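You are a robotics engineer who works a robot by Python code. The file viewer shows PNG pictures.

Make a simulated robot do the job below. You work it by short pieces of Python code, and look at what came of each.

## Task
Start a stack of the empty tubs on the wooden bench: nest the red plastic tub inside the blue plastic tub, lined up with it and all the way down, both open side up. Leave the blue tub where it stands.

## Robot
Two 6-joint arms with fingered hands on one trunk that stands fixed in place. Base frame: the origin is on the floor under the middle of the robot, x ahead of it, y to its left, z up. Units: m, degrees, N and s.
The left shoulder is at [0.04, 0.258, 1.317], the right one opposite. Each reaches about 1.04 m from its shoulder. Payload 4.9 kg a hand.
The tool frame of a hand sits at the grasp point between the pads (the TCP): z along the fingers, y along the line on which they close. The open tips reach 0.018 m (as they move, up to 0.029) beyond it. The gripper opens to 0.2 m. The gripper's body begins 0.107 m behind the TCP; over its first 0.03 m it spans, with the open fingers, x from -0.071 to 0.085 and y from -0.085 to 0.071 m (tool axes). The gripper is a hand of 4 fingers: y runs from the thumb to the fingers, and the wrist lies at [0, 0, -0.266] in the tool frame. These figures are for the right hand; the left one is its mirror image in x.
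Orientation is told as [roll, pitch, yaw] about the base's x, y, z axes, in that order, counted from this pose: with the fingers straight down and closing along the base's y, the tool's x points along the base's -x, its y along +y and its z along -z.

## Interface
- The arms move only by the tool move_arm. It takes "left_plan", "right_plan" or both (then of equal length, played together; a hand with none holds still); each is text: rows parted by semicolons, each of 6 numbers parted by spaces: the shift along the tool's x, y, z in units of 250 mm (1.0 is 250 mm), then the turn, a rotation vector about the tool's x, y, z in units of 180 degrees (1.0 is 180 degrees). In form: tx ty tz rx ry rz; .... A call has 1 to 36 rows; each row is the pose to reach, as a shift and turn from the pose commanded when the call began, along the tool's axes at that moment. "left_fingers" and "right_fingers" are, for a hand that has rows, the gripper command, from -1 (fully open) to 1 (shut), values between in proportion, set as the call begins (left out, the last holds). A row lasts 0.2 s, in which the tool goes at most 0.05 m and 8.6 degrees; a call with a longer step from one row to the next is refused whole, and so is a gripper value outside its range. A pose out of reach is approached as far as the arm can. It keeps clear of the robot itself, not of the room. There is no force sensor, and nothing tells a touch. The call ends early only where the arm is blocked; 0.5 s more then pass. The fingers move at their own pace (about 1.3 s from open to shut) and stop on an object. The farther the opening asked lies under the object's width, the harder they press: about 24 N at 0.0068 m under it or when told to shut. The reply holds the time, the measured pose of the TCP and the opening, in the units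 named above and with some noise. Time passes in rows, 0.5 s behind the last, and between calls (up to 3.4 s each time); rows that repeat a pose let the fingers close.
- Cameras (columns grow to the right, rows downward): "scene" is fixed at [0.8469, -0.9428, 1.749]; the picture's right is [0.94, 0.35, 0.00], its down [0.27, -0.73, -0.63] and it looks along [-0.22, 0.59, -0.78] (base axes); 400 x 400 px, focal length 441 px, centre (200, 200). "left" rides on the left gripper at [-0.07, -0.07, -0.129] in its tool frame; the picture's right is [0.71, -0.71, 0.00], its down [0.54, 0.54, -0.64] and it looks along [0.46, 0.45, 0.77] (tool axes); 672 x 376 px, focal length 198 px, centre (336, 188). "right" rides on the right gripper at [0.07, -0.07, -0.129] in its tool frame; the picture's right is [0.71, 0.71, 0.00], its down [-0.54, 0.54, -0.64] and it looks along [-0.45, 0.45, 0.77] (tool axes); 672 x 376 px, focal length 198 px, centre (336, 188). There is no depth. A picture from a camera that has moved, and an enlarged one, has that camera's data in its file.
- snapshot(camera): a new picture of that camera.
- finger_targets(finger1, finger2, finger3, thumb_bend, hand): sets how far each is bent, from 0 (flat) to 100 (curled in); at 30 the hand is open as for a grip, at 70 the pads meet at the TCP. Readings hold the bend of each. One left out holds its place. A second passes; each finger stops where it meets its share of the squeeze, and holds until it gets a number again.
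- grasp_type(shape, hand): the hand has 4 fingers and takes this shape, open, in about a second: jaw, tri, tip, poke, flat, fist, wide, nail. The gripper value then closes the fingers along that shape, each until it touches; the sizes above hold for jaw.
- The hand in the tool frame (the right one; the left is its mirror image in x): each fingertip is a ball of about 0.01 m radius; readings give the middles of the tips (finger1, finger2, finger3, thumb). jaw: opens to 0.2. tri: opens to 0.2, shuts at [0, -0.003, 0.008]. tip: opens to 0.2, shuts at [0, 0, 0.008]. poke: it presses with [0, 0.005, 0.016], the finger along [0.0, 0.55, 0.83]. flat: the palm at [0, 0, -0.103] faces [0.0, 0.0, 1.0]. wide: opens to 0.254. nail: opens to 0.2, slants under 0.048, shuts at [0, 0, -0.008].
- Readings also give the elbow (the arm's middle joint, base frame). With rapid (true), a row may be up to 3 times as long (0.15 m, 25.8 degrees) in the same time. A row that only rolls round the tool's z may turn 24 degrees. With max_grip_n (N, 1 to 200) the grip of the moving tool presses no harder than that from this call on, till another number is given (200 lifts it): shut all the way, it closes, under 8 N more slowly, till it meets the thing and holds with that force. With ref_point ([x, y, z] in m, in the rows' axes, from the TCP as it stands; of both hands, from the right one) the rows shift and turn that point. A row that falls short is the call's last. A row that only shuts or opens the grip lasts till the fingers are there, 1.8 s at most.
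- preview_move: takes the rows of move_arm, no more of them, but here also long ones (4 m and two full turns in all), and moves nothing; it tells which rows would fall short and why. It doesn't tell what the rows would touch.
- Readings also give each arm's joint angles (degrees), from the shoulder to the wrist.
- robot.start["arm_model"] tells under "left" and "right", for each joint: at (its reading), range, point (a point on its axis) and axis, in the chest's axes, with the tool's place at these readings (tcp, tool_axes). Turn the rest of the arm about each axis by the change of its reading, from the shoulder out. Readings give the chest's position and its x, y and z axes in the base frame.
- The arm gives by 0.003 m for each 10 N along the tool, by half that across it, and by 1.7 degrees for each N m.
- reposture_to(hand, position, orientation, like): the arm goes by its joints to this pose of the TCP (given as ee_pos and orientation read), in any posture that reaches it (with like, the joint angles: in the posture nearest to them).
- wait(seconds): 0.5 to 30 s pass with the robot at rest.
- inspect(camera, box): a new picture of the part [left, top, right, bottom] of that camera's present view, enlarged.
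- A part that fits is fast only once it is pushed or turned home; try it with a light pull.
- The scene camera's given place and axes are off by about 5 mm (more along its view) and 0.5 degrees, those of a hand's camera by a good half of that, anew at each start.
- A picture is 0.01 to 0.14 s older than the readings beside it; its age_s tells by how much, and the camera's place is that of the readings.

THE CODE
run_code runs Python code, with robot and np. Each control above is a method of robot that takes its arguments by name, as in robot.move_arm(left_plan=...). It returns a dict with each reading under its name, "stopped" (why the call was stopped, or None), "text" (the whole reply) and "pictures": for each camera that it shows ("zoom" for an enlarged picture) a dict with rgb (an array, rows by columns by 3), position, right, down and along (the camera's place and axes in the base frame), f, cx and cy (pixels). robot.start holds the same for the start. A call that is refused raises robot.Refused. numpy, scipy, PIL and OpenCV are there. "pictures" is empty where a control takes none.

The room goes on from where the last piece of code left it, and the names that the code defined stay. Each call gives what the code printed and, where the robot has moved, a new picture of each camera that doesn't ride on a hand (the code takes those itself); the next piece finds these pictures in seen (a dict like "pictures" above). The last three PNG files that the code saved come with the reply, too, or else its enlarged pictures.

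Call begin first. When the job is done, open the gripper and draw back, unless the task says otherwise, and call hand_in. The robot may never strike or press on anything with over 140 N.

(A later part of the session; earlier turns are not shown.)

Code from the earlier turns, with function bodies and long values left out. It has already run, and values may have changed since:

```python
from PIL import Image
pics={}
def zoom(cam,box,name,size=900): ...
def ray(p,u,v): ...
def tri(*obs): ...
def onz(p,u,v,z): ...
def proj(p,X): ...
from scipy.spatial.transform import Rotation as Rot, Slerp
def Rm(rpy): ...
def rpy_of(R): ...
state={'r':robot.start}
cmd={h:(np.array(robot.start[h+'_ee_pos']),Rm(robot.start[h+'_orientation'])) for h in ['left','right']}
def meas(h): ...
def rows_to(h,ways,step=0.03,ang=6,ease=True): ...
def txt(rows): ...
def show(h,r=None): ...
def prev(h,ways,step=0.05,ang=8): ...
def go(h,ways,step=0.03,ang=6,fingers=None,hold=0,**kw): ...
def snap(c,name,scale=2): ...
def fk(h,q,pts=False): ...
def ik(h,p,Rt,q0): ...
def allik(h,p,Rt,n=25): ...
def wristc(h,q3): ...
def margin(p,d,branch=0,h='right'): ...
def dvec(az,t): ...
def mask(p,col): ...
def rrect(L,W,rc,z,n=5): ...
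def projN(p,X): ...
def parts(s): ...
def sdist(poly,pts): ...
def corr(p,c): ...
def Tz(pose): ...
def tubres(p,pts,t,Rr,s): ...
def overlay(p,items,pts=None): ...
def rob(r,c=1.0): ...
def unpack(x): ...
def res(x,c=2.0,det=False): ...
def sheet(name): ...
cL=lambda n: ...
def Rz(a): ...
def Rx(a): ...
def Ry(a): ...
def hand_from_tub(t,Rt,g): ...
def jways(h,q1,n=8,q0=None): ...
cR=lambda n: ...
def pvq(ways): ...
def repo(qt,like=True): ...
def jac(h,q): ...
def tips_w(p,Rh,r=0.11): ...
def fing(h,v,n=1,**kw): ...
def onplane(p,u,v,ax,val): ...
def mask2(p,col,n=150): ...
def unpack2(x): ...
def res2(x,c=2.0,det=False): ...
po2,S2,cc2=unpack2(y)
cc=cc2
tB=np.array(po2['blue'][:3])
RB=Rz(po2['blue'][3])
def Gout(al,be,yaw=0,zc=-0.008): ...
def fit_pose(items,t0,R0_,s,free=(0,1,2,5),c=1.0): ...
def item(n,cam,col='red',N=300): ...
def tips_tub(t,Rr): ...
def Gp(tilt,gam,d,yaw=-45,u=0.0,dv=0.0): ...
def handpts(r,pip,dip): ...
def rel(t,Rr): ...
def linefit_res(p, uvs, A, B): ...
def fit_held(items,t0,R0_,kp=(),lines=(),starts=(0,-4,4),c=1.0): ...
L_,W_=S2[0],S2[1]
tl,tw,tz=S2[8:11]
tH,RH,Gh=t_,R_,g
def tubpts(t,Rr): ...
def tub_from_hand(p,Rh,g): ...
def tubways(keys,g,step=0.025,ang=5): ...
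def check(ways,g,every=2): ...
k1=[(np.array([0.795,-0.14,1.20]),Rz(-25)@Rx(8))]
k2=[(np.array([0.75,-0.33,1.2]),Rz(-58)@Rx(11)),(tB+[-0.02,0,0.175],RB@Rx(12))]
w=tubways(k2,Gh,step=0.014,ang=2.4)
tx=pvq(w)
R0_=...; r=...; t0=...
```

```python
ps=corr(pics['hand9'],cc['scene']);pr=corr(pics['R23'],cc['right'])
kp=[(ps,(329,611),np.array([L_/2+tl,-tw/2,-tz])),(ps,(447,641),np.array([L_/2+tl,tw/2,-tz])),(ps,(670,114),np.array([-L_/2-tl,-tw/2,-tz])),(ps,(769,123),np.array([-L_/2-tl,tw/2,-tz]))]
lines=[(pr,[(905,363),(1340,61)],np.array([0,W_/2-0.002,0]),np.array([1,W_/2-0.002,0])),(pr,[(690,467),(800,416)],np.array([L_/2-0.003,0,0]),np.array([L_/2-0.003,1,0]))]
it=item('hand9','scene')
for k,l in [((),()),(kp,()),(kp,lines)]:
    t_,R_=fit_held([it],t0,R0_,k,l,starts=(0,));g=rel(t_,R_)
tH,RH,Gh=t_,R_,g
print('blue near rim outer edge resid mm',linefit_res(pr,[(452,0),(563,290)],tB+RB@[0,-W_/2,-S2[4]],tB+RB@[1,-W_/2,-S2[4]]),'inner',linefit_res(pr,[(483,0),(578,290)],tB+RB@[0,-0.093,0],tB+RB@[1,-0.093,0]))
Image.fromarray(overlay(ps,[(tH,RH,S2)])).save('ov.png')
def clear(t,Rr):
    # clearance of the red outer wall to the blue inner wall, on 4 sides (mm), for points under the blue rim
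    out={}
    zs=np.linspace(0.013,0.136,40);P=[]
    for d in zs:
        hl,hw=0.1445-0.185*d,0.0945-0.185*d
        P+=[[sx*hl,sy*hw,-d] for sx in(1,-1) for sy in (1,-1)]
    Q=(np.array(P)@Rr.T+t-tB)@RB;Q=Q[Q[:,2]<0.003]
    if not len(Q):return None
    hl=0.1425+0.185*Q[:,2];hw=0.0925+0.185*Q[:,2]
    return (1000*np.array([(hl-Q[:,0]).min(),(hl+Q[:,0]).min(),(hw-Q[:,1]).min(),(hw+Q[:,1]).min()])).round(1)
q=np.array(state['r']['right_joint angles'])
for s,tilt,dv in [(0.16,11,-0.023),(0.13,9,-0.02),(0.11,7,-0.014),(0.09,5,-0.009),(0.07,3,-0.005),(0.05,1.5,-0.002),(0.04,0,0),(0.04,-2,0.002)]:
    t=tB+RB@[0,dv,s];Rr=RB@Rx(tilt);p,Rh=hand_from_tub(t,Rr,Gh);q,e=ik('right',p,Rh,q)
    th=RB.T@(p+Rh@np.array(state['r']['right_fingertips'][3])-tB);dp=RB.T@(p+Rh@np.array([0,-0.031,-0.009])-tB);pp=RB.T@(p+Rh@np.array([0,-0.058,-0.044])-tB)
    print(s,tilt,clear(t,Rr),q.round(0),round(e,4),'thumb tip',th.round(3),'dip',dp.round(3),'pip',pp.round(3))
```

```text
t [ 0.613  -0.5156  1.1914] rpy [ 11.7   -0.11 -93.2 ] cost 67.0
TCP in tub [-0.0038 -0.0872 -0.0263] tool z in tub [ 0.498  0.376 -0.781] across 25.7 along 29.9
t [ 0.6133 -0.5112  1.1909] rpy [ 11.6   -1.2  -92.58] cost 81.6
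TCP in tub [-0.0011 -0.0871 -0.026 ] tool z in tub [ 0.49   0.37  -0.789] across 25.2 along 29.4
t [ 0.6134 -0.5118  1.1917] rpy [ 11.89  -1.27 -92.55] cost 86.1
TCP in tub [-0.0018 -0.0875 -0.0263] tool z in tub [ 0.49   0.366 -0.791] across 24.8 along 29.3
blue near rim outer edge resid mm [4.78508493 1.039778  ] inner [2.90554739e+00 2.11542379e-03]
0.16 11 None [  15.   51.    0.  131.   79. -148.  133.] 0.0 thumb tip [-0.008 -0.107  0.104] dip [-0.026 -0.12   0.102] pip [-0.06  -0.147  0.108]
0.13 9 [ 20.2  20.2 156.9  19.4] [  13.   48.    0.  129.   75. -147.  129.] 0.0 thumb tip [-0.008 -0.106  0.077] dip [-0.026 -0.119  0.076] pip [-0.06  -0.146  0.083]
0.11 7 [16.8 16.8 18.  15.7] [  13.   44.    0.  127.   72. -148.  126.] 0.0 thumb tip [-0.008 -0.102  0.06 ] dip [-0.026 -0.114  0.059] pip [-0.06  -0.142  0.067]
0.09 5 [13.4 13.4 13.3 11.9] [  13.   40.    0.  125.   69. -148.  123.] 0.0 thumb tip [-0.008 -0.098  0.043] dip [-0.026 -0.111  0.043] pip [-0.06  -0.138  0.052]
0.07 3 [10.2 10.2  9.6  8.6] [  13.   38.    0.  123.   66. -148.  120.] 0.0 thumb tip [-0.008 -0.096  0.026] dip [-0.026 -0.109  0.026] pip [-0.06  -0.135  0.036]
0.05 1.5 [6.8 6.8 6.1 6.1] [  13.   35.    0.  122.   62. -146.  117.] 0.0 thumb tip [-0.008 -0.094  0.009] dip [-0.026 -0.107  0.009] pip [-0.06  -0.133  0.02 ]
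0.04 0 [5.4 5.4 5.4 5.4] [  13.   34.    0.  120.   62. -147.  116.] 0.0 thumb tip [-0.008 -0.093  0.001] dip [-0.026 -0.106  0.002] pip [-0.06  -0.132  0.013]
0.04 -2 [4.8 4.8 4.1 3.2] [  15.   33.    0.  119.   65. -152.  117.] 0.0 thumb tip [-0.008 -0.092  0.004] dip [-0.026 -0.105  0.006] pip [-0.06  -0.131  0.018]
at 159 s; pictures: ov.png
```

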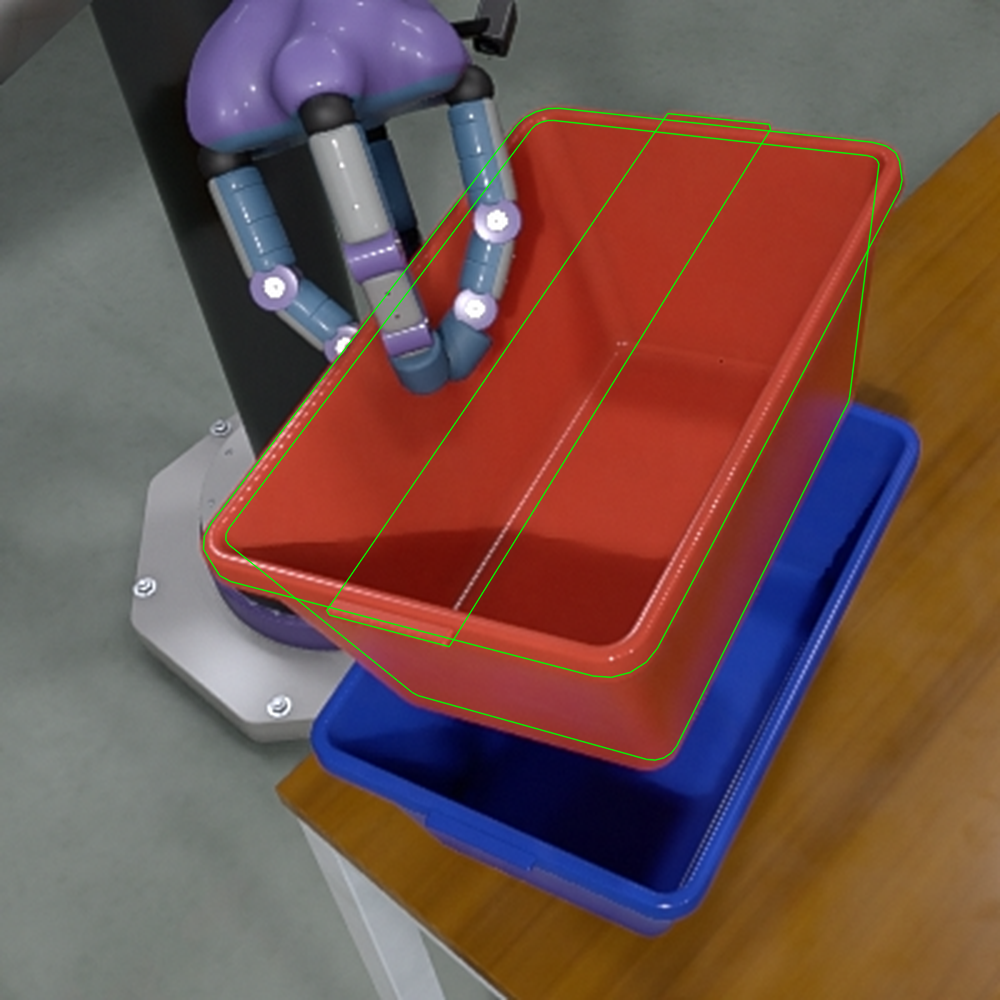

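```python
def K(s,tilt,dv,du=0,dy=0): return (tB+RB@[du,dv,s],RB@Rz(dy)@Rx(tilt))
w=tubways([K(0.16,11,-0.023),K(0.13,9,-0.02),K(0.11,7,-0.014),K(0.09,5,-0.009)],Gh,step=0.006,ang=1);print(len(w))
tx=pvq(w);print(tx)
if 'every row' in tx:
    r=go('right',w,hold=1)
    snap('right','R24');zoom('scene',[50,130,270,350],'hand10',1000)
    t0,R0_=tub_from_hand(*meas('right'),Gh)
    Image.fromarray(overlay(corr(pics['hand10'],cc['scene']),[(t0,R0_,S2),(tB,RB,S2)])).save('ov.png')
```

```text
17
every row is in reach
right t 163.0 pos [0.5417, -0.5065, 1.0731] ori [40.9, 3.7, -146.8] w 0.0147 bend [71.0, 70.0, 71.0, 66.0] q [13.0, 40.1, 0.0, 125.4, 67.9, -147.3, 122.6] stopped None
hand10 (400, 400, 3) {'position': array([ 0.8469, -0.9428,  1.749 ]), 'right': array([0.9371, 0.3489, 0.    ]), 'down': array([ 0.2721, -0.7309, -0.6259]), 'along': array([-0.2184,  0.5865, -0.7799]), 'f': 2006.0, 'cx': 681.75, 'cy': 318.25, 'age_s': 0.046}
at 163 s; pictures: scene, R24.png, hand10.png, ov.png
```

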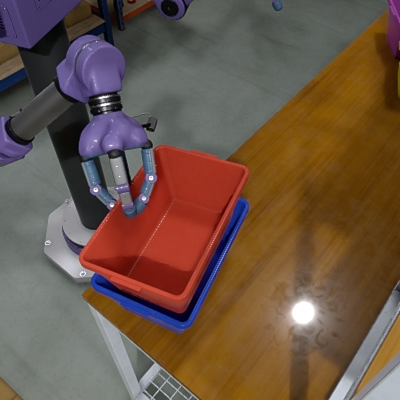

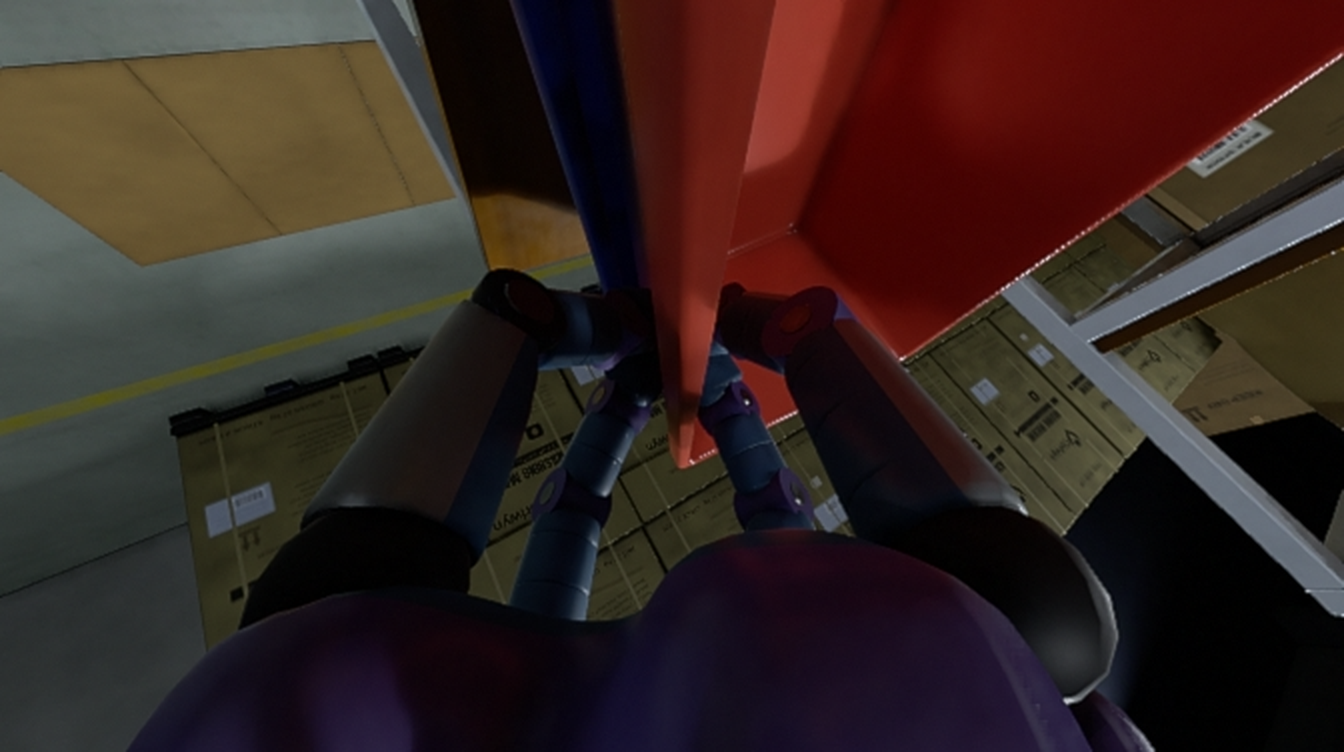

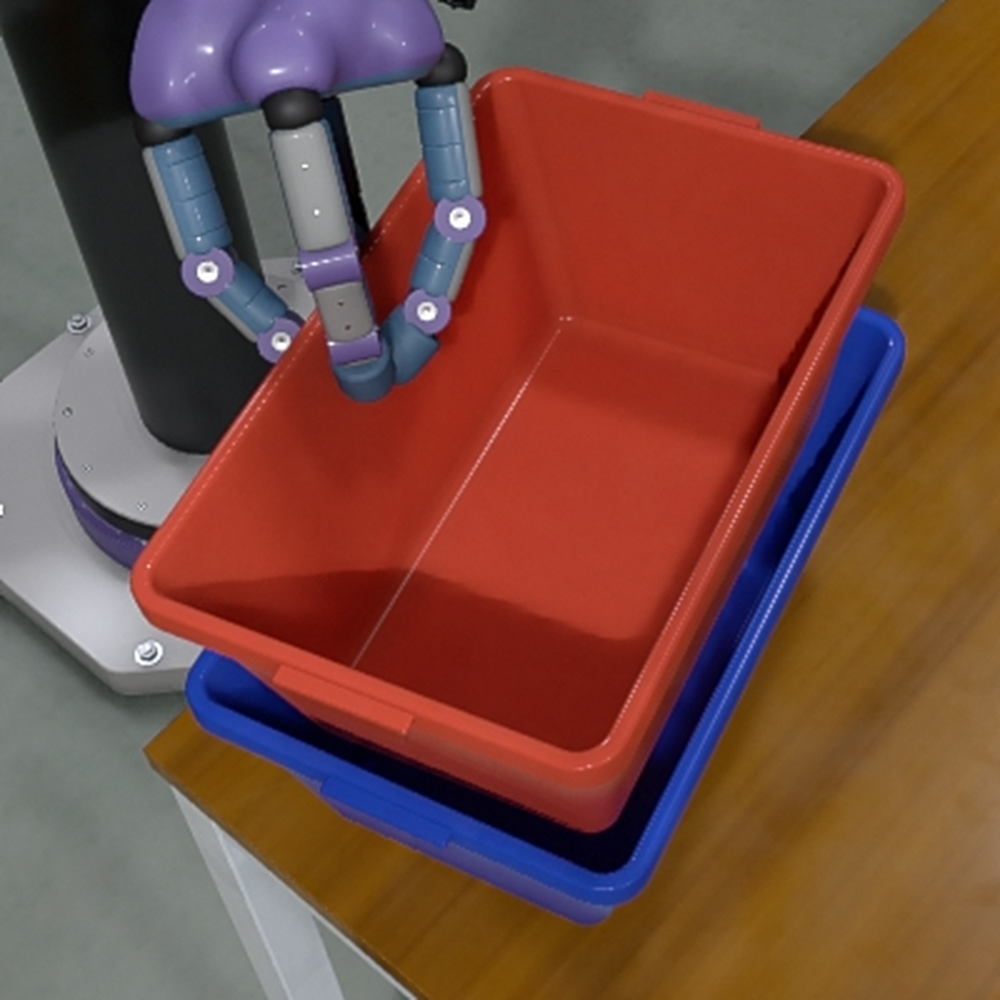

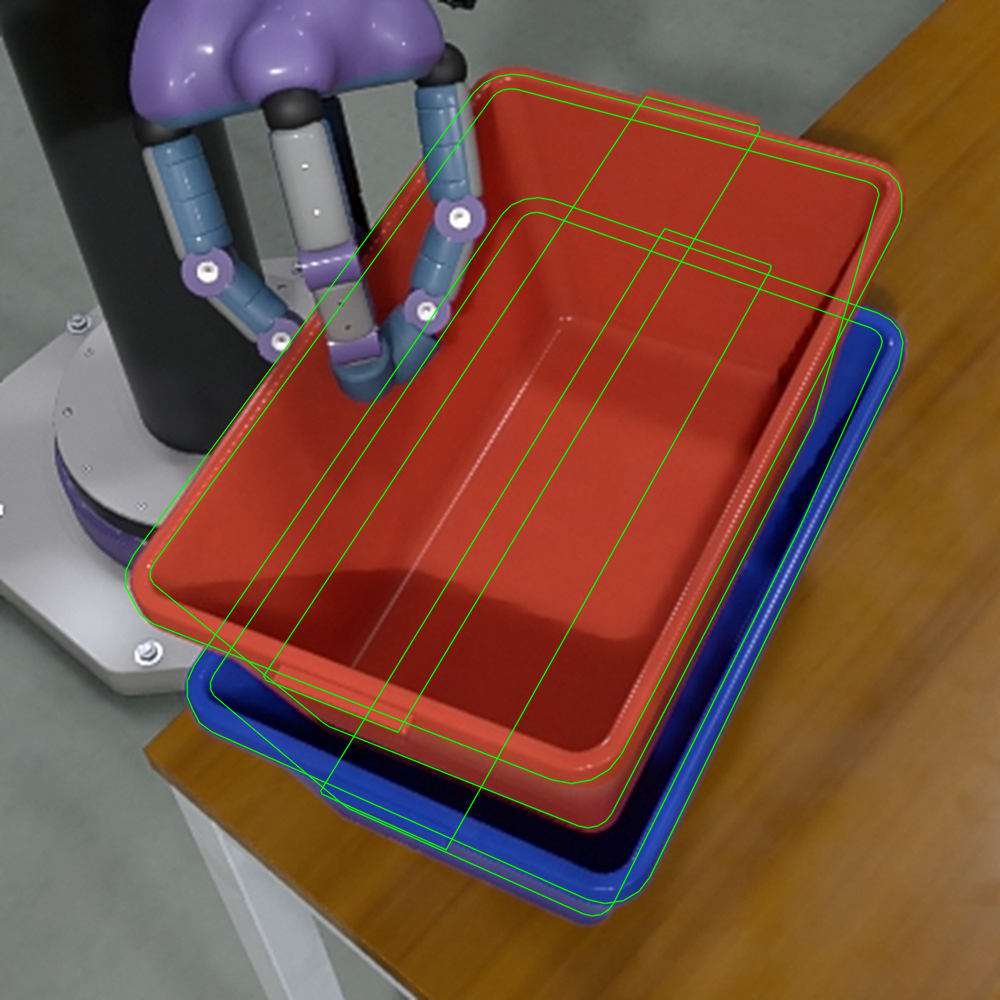

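```python
ps=corr(pics['hand10'],cc['scene']);pr=corr(pics['R24'],cc['right'])
kp=[(ps,(273,680),np.array([L_/2+tl,-tw/2,-tz])),(ps,(406,733),np.array([L_/2+tl,tw/2,-tz])),(ps,(648,91),np.array([-L_/2-tl,-tw/2,-tz])),(ps,(759,122),np.array([-L_/2-tl,tw/2,-tz]))]
lines=[(pr,[(905,359),(1340,56)],np.array([0,W_/2-0.002,0]),np.array([1,W_/2-0.002,0])),(pr,[(690,465),(798,414)],np.array([L_/2-0.003,0,0]),np.array([L_/2-0.003,1,0]))]
it=item('hand10','scene')
for k,l in [((),()),(kp,lines)]:
    t_,R_=fit_held([it],t0,R0_,k,l,starts=(0,));g=rel(t_,R_)
    print('  in blue',(RB.T@(t_-tB)).round(4),clear(t_,R_))
tH,RH,Gh=t_,R_,g
w=tubways([K(0.07,2.5,-0.004),K(0.058,0.5,-0.001)],Gh,step=0.004,ang=0.7);print(len(w))
tx=pvq(w);print(tx)
if 'every row' in tx:
    r=go('right',w,hold=1)
    print(tips_tub(tB,RB))
    snap('right','R25');zoom('scene',[50,130,270,350],'hand11',1000)
    t0,R0_=tub_from_hand(*meas('right'),Gh)
    Image.fromarray(overlay(corr(pics['hand11'],cc['scene']),[(t0,R0_,S2),(tB,RB,S2)])).save('ov.png')
```

```text
t [ 0.6266 -0.514   1.1065] rpy [  5.08   1.44 -94.25] cost 77.3
TCP in tub [-0.0004 -0.0879 -0.0258] tool z in tub [ 0.509  0.369 -0.777] across 25.4 along 30.6
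  in blue [-0.0008 -0.009   0.0869] [15.3  9.2 12.2 10.1]
t [ 0.6274 -0.5142  1.1077] rpy [  4.84   0.93 -93.83] cost 85.0
TCP in tub [-0.0014 -0.0887 -0.0273] tool z in tub [ 0.505  0.369 -0.78 ] across 25.3 along 30.4
  in blue [-0.0007 -0.0082  0.0881] [14.4 11.  11.4 11.8]
10
every row is in reach
right t 165.6 pos [0.5451, -0.5068, 1.0484] ori [39.2, -0.2, -147.1] w 0.0142 bend [71.0, 70.0, 71.0, 66.0] q [13.7, 34.1, 0.0, 121.7, 62.9, -149.3, 117.6] stopped None
[[-0.0048 -0.0803  0.0256]
 [ 0.0069 -0.0825  0.0302]
 [ 0.0053 -0.0973  0.0243]
 [-0.0083 -0.096   0.0159]]
hand11 (400, 400, 3) {'position': array([ 0.8469, -0.9428,  1.749 ]), 'right': array([0.9371, 0.3489, 0.    ]), 'down': array([ 0.2721, -0.7309, -0.6259]), 'along': array([-0.2184,  0.5865, -0.7799]), 'f': 2006.0, 'cx': 681.75, 'cy': 318.25, 'age_s': 0.096}
at 166 s; pictures: scene, R25.png, hand11.png, ov.png
```

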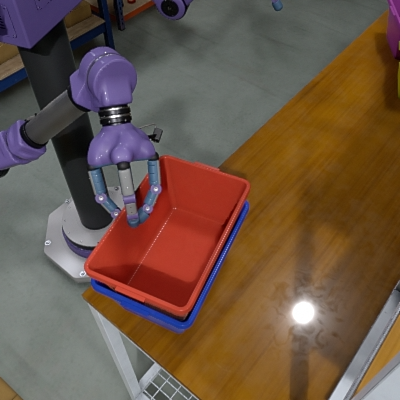

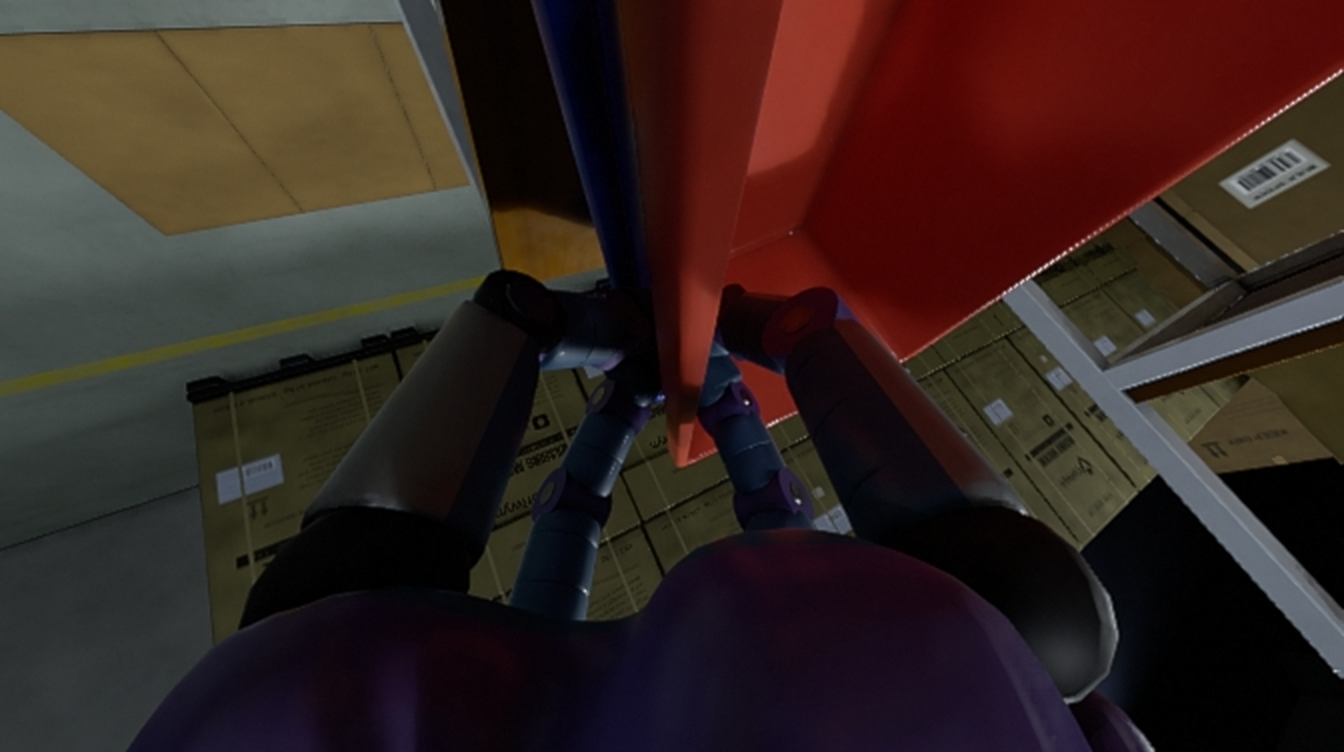

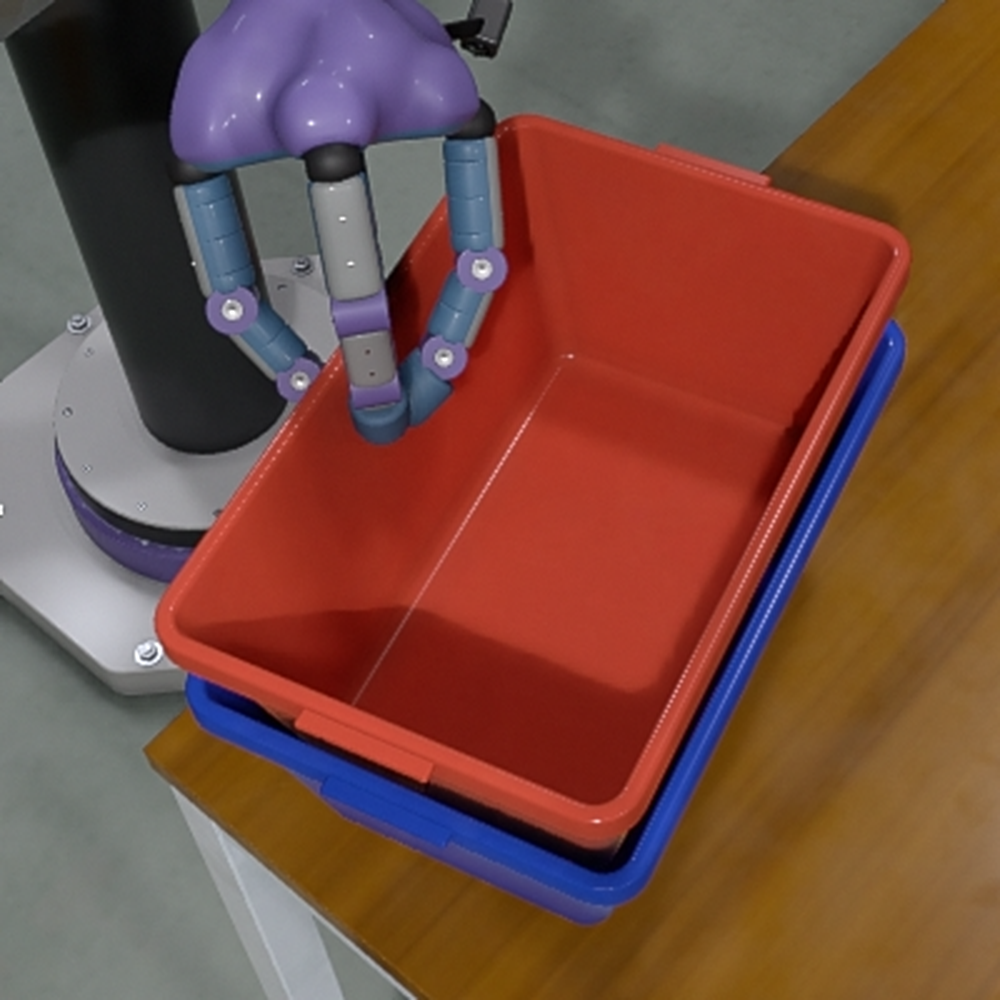

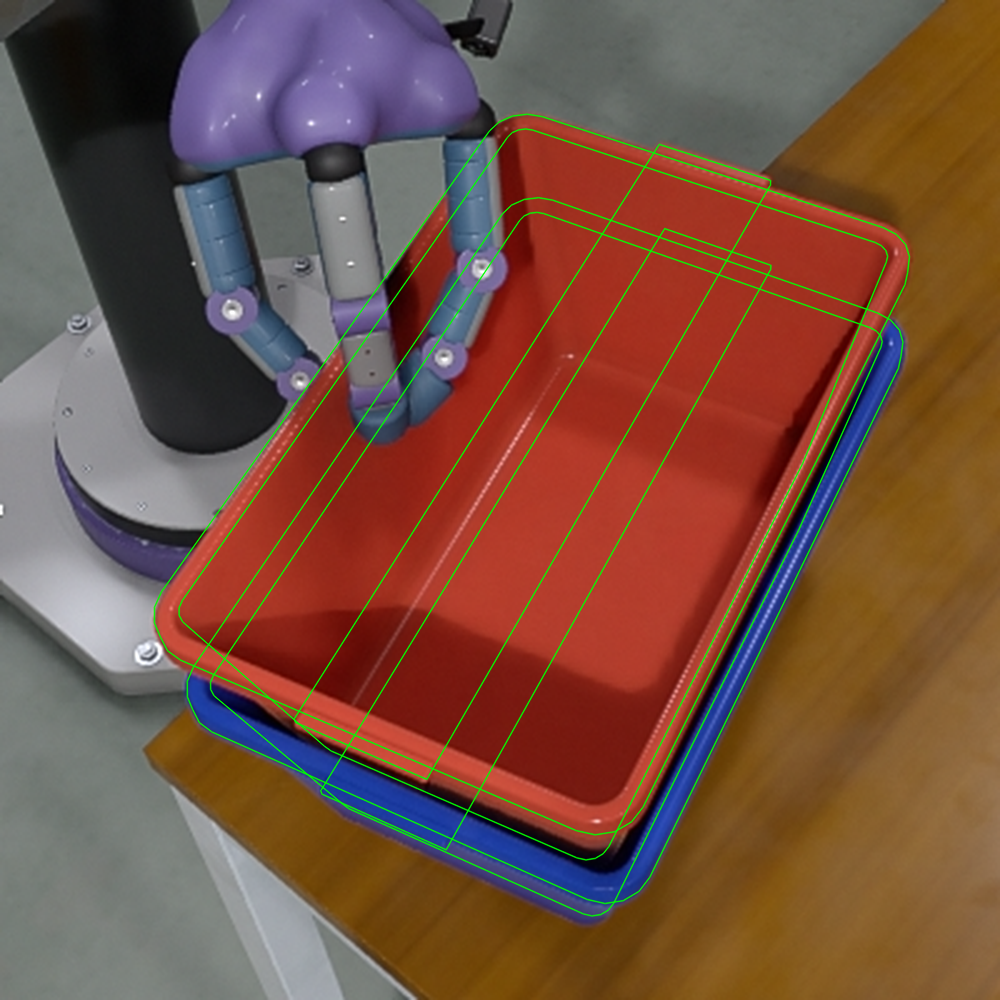

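```python
def shift(dv,dz,v,hold=3):
    p,Rh=cmd['right']
    r=go('right',[(p+RB@[0,dv,dz],Rh)],step=0.002,hold=hold,fingers=v)
    print(r['right_fingertips']);print(tips_tub(tB,RB));return r
r=shift(0,0.0005,0.86)
zoom('scene',[50,130,270,350],'rel1',800)
r=shift(-0.001,0.002,0.76)
snap('right','R26');zoom('scene',[50,130,270,350],'rel2',800)
```

```text
right t 167.0 pos [0.546, -0.5058, 1.049] ori [39.2, -0.3, -147.0] w 0.0144 bend [69.0, 68.0, 70.0, 66.0] q [13.9, 33.6, 0.0, 121.6, 62.8, -149.6, 117.4] stopped None
[[0.0128, 0.0011, 0.0069], [0.0021, 0.0138, 0.0077], [-0.0111, -0.0022, 0.0055], [0.0003, -0.0158, 0.0056]]
[[-0.0068 -0.0767  0.0247]
 [ 0.0079 -0.0789  0.0321]
 [ 0.0049 -0.0978  0.0238]
 [-0.0103 -0.0951  0.0151]]
rel1 (400, 400, 3) {'position': array([ 0.8469, -0.9428,  1.749 ]), 'right': array([0.9371, 0.3489, 0.    ]), 'down': array([ 0.2721, -0.7309, -0.6259]), 'along': array([-0.2184,  0.5865, -0.7799]), 'f': 1604.8, 'cx': 545.4, 'cy': 254.6, 'age_s': 0.046}
right t 168.5 pos [0.5448, -0.5065, 1.0512] ori [39.2, -0.2, -147.1] w 0.0226 bend [69.0, 69.0, 69.0, 64.0] q [14.0, 34.1, 0.0, 121.8, 63.7, -150.1, 118.2] stopped None
[[0.0154, 0.0, 0.0059], [-0.0002, 0.0148, 0.0061], [-0.014, -0.0018, 0.0075], [-0.0002, -0.0213, 0.0067]]
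[[-0.0087 -0.0766  0.027 ]
 [ 0.0099 -0.082   0.0362]
 [ 0.0087 -0.1003  0.0247]
 [-0.0121 -0.0987  0.0129]]
rel2 (400, 400, 3) {'position': array([ 0.8469, -0.9428,  1.749 ]), 'right': array([0.9371, 0.3489, 0.    ]), 'down': array([ 0.2721, -0.7309, -0.6259]), 'along': array([-0.2184,  0.5865, -0.7799]), 'f': 1604.8, 'cx': 545.4, 'cy': 254.6, 'age_s': 0.063}
at 169 s; pictures: scene, rel1.png, R26.png, rel2.png
```

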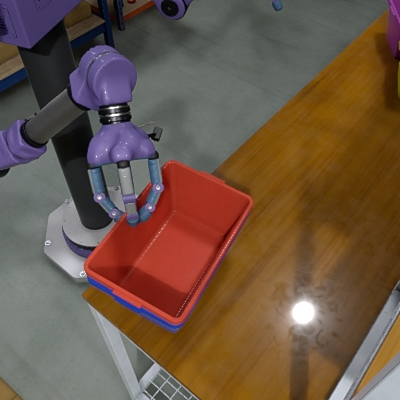

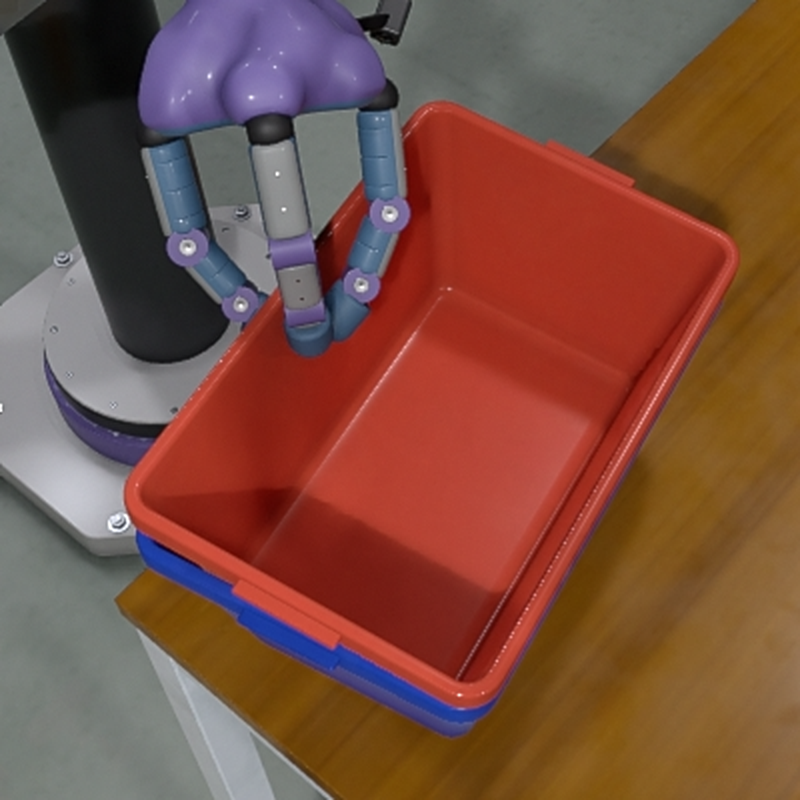

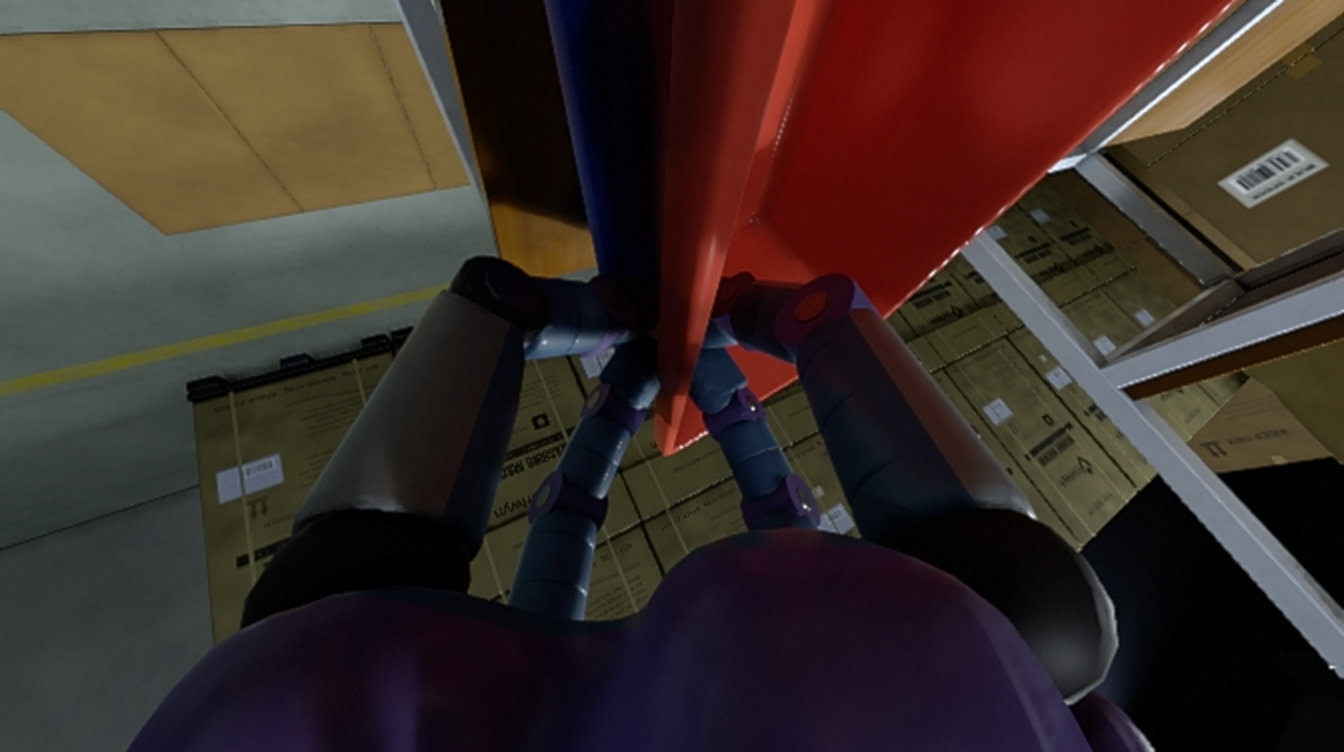

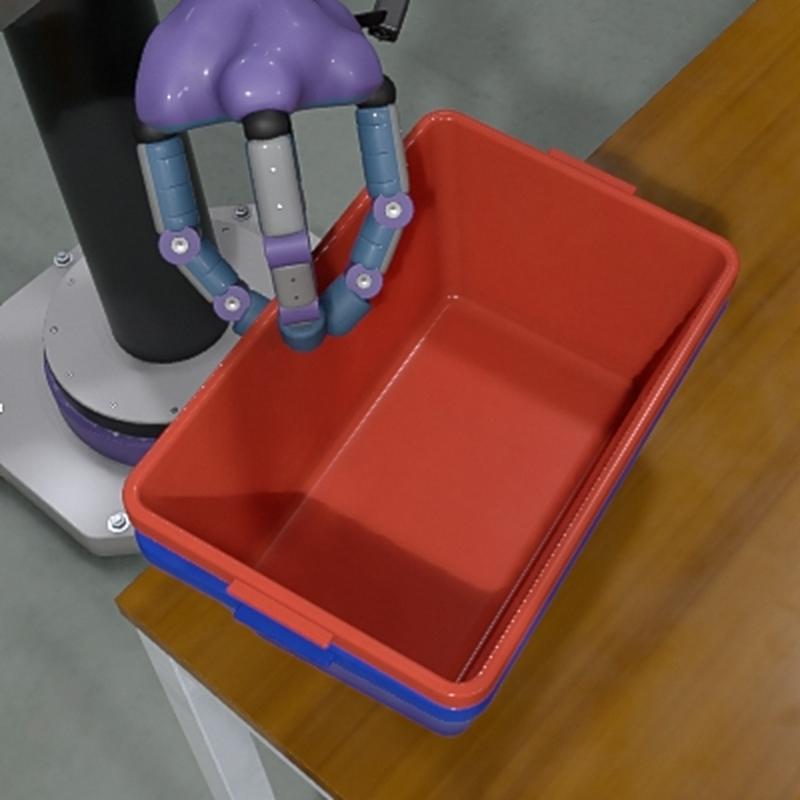

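```python
r=shift(-0.003,0.003,0.62)
zoom('scene',[50,130,270,350],'rel3',800)
r=shift(-0.006,0.004,0.42)
snap('right','R27');zoom('scene',[50,130,270,350],'rel4',1000)
```

```text
right t 170.1 pos [0.5423, -0.5056, 1.0542] ori [39.3, -0.2, -147.0] w 0.0393 bend [63.0, 62.0, 62.0, 62.0] q [14.0, 34.8, 0.0, 122.5, 65.5, -151.5, 119.8] stopped None
[[0.0291, 0.0002, 0.008], [0.0005, 0.0284, 0.0082], [-0.0288, 0.0, 0.0086], [0.0003, -0.0273, 0.0069]]
[[-0.0165 -0.0674  0.0284]
 [ 0.0182 -0.0768  0.0462]
 [ 0.0186 -0.1134  0.028 ]
 [-0.0166 -0.1036  0.012 ]]
rel3 (400, 400, 3) {'position': array([ 0.8469, -0.9428,  1.749 ]), 'right': array([0.9371, 0.3489, 0.    ]), 'down': array([ 0.2721, -0.7309, -0.6259]), 'along': array([-0.2184,  0.5865, -0.7799]), 'f': 1604.8, 'cx': 545.4, 'cy': 254.6, 'age_s': 0.063}
right t 171.9 pos [0.5364, -0.506, 1.0574] ori [39.0, -0.2, -147.1] w 0.0585 bend [58.0, 59.0, 58.0, 58.0] q [13.4, 36.0, 0.0, 123.6, 68.2, -153.2, 122.2] stopped None
[[0.0388, 0.0001, 0.008], [0.0, 0.038, 0.0076], [-0.0395, 0.0, 0.0082], [0.0, -0.0395, 0.0083]]
[[-0.0216 -0.0655  0.0315]
 [ 0.025  -0.0788  0.0558]
 [ 0.0256 -0.128   0.0316]
 [-0.0226 -0.115   0.0065]]
rel4 (400, 400, 3) {'position': array([ 0.8469, -0.9428,  1.749 ]), 'right': array([0.9371, 0.3489, 0.    ]), 'down': array([ 0.2721, -0.7309, -0.6259]), 'along': array([-0.2184,  0.5865, -0.7799]), 'f': 2006.0, 'cx': 681.75, 'cy': 318.25, 'age_s': 0.063}
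at 172 s; pictures: scene, rel3.png, R27.png, rel4.png
```

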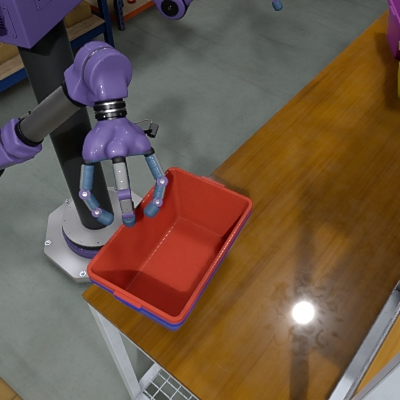

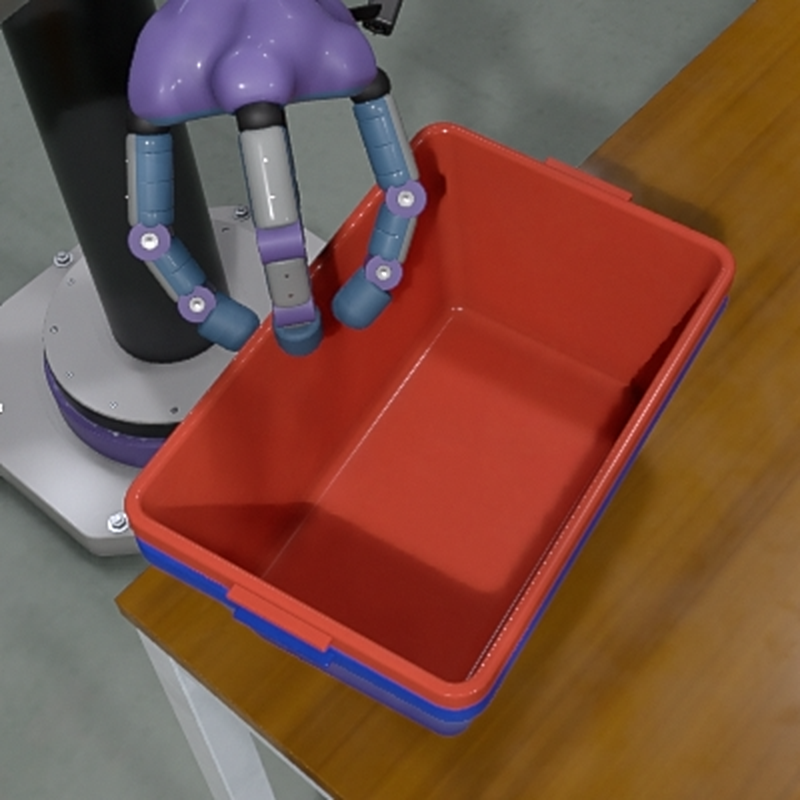

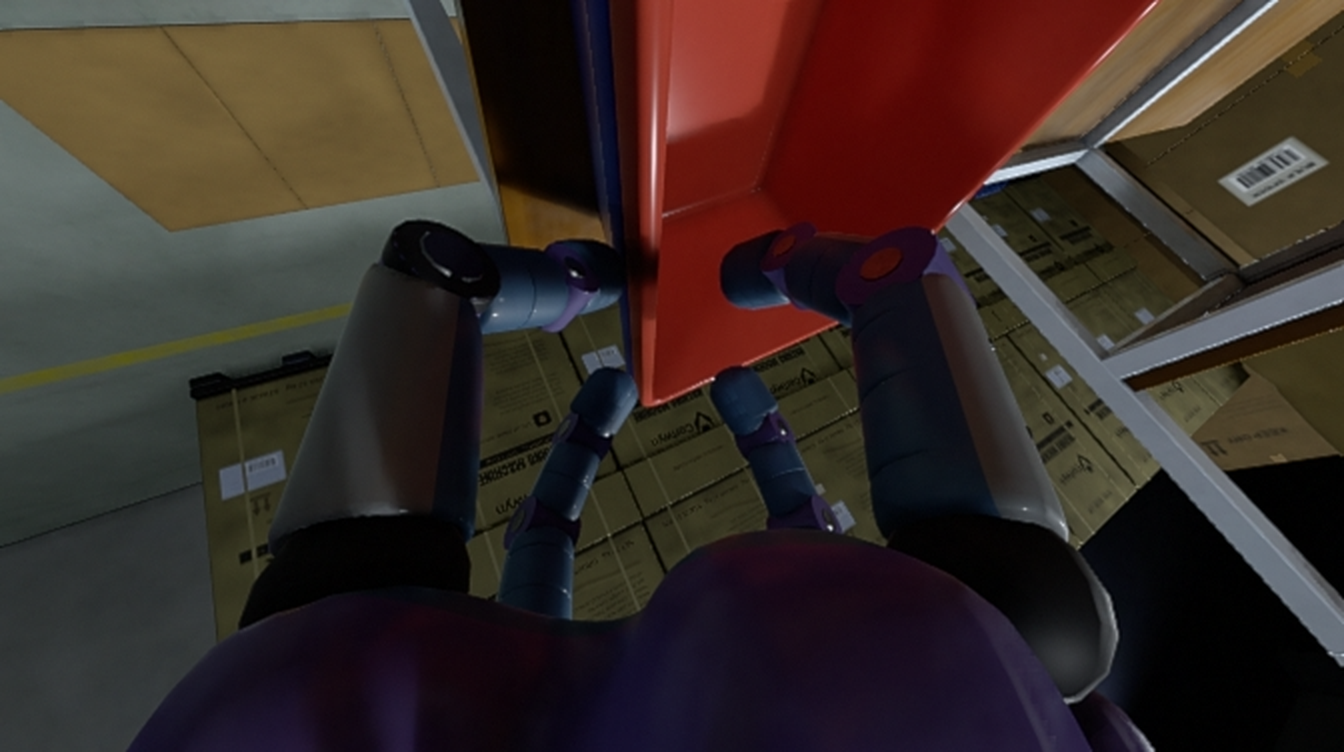

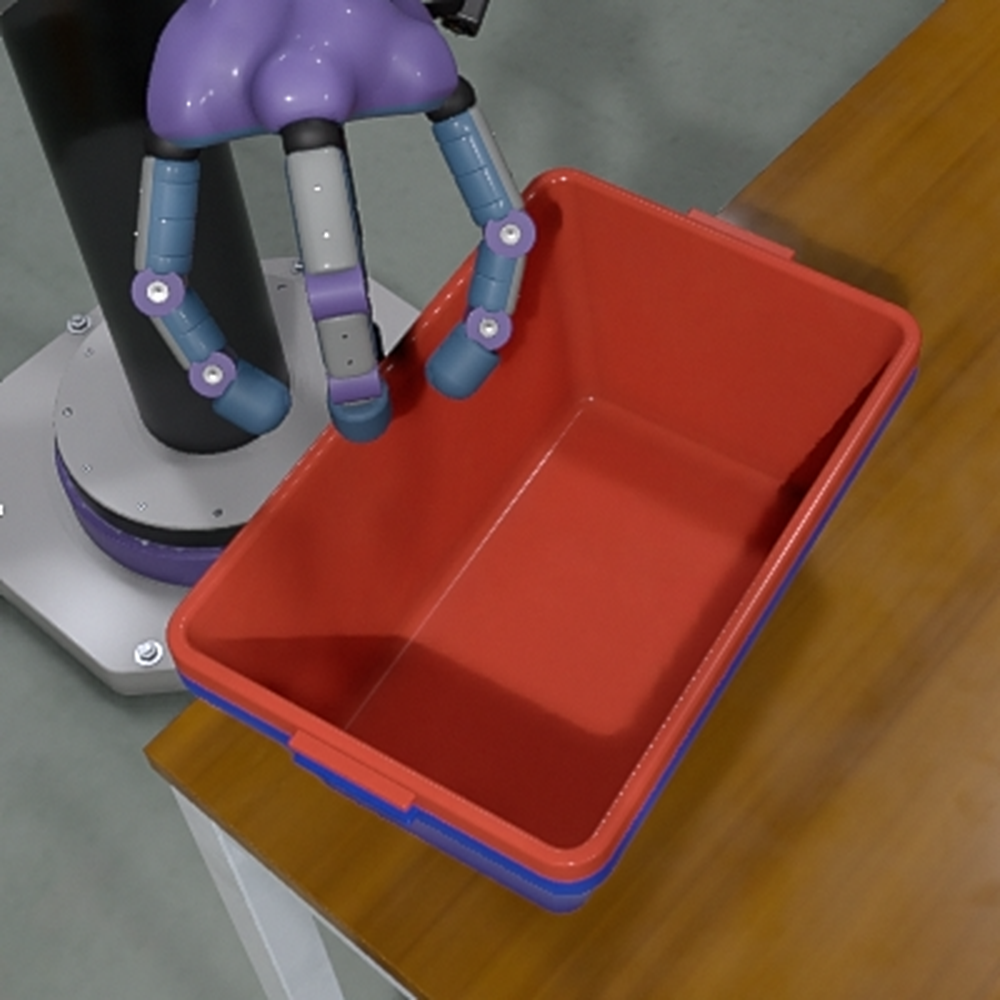

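```python
p,Rh=cmd['right']
def rotB(a): return RB@Rx(a)@RB.T
w=[(p+RB@[0,-0.008,0.004],rotB(1)@Rh),(p+RB@[0,-0.012,0.04],rotB(5)@Rh),(p+RB@[-0.03,-0.012,0.12],rotB(14)@Rh)]
rows=rows_to('right',w,0.008,1.5);print(robot.preview_move(right_plan=txt(rows))['text'].split('\n')[0])
tx=robot.preview_move(right_plan=txt(rows))['text']
if 'every row' in tx:
    r=go('right',w,step=0.008,ang=1.5,hold=1)
    snap('right','R28');zoom('scene',[70,150,270,350],'n1',1000)
    tN,RN=fit_pose([item('n1','scene')],tB+[0,0,0.015],RB@Rz(-5),S2,free=(0,1,2,5))
    Image.fromarray(overlay(corr(pics['n1'],cc['scene']),[(tN,RN,S2),(tB,RB,S2)])).save('ov.png')
```

```text
right hand would fall short: row 16, 17, 18 (row 16: joint 5 at its end (1 is at the shoulder); short by 0.01 m and 1.0 degrees; another posture of the arm reaches the last pose)
at 172 s; pictures: scene
```

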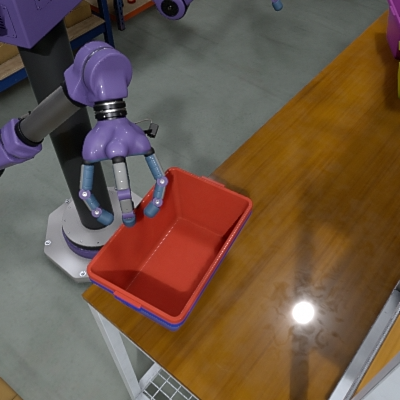

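```python
p,Rh=cmd['right']
w=[(p+RB@[0,-0.008,0.004],rotB(1.5)@Rh),(p+RB@[0,-0.010,0.04],rotB(7)@Rh),(p+RB@[0.0,-0.006,0.11],rotB(15)@Rh)]
q=np.array(state['r']['right_joint angles'])
for ww in w: q,e=ik('right',*ww,q);print(q.round(0),round(e,4))
rows=rows_to('right',w,0.008,1.5)
tx=robot.preview_move(right_plan=txt(rows))['text'];print(tx)
if 'every row' in tx:
    r=go('right',w,step=0.008,ang=1.5,hold=1)
    snap('right','R28');zoom('scene',[70,150,270,350],'n1',1000)
    tN,RN=fit_pose([item('n1','scene')],tB+[0,0,0.015],RB@Rz(-5),S2,free=(0,1,2,5))
    Image.fromarray(overlay(corr(pics['n1'],cc['scene']),[(tN,RN,S2),(tB,RB,S2)])).save('ov.png')
```

```text
[  12.   39.    0.  126.   71. -152.  125.] 0.0
[  12.   47.    0.  130.   74. -148.  130.] 0.0
[  16.   56.    0.  133.   79. -145.  136.] 0.0
every row is in reach
right fingertips at the last pose, as now bent (base frame): [[0.566, -0.488, 1.17], [0.543, -0.534, 1.19], [0.502, -0.531, 1.155], [0.524, -0.484, 1.133]]
right t 175.6 pos [0.531, -0.5057, 1.1675] ori [48.1, 11.8, -146.5] w 0.0577 bend [58.0, 59.0, 58.0, 58.0] q [15.5, 55.5, 0.0, 133.3, 78.6, -145.6, 135.8] stopped None
n1 (400, 400, 3) {'position': array([ 0.8469, -0.9428,  1.749 ]), 'right': array([0.9371, 0.3489, 0.    ]), 'down': array([ 0.2721, -0.7309, -0.6259]), 'along': array([-0.2184,  0.5865, -0.7799]), 'f': 2206.75, 'cx': 650.0, 'cy': 250.0, 'age_s': 0.097}
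t [ 0.6332 -0.5106  1.0328] rpy [  0.     0.   -99.19] med 0.22
at 176 s; pictures: scene, R28.png, n1.png, ov.png
```

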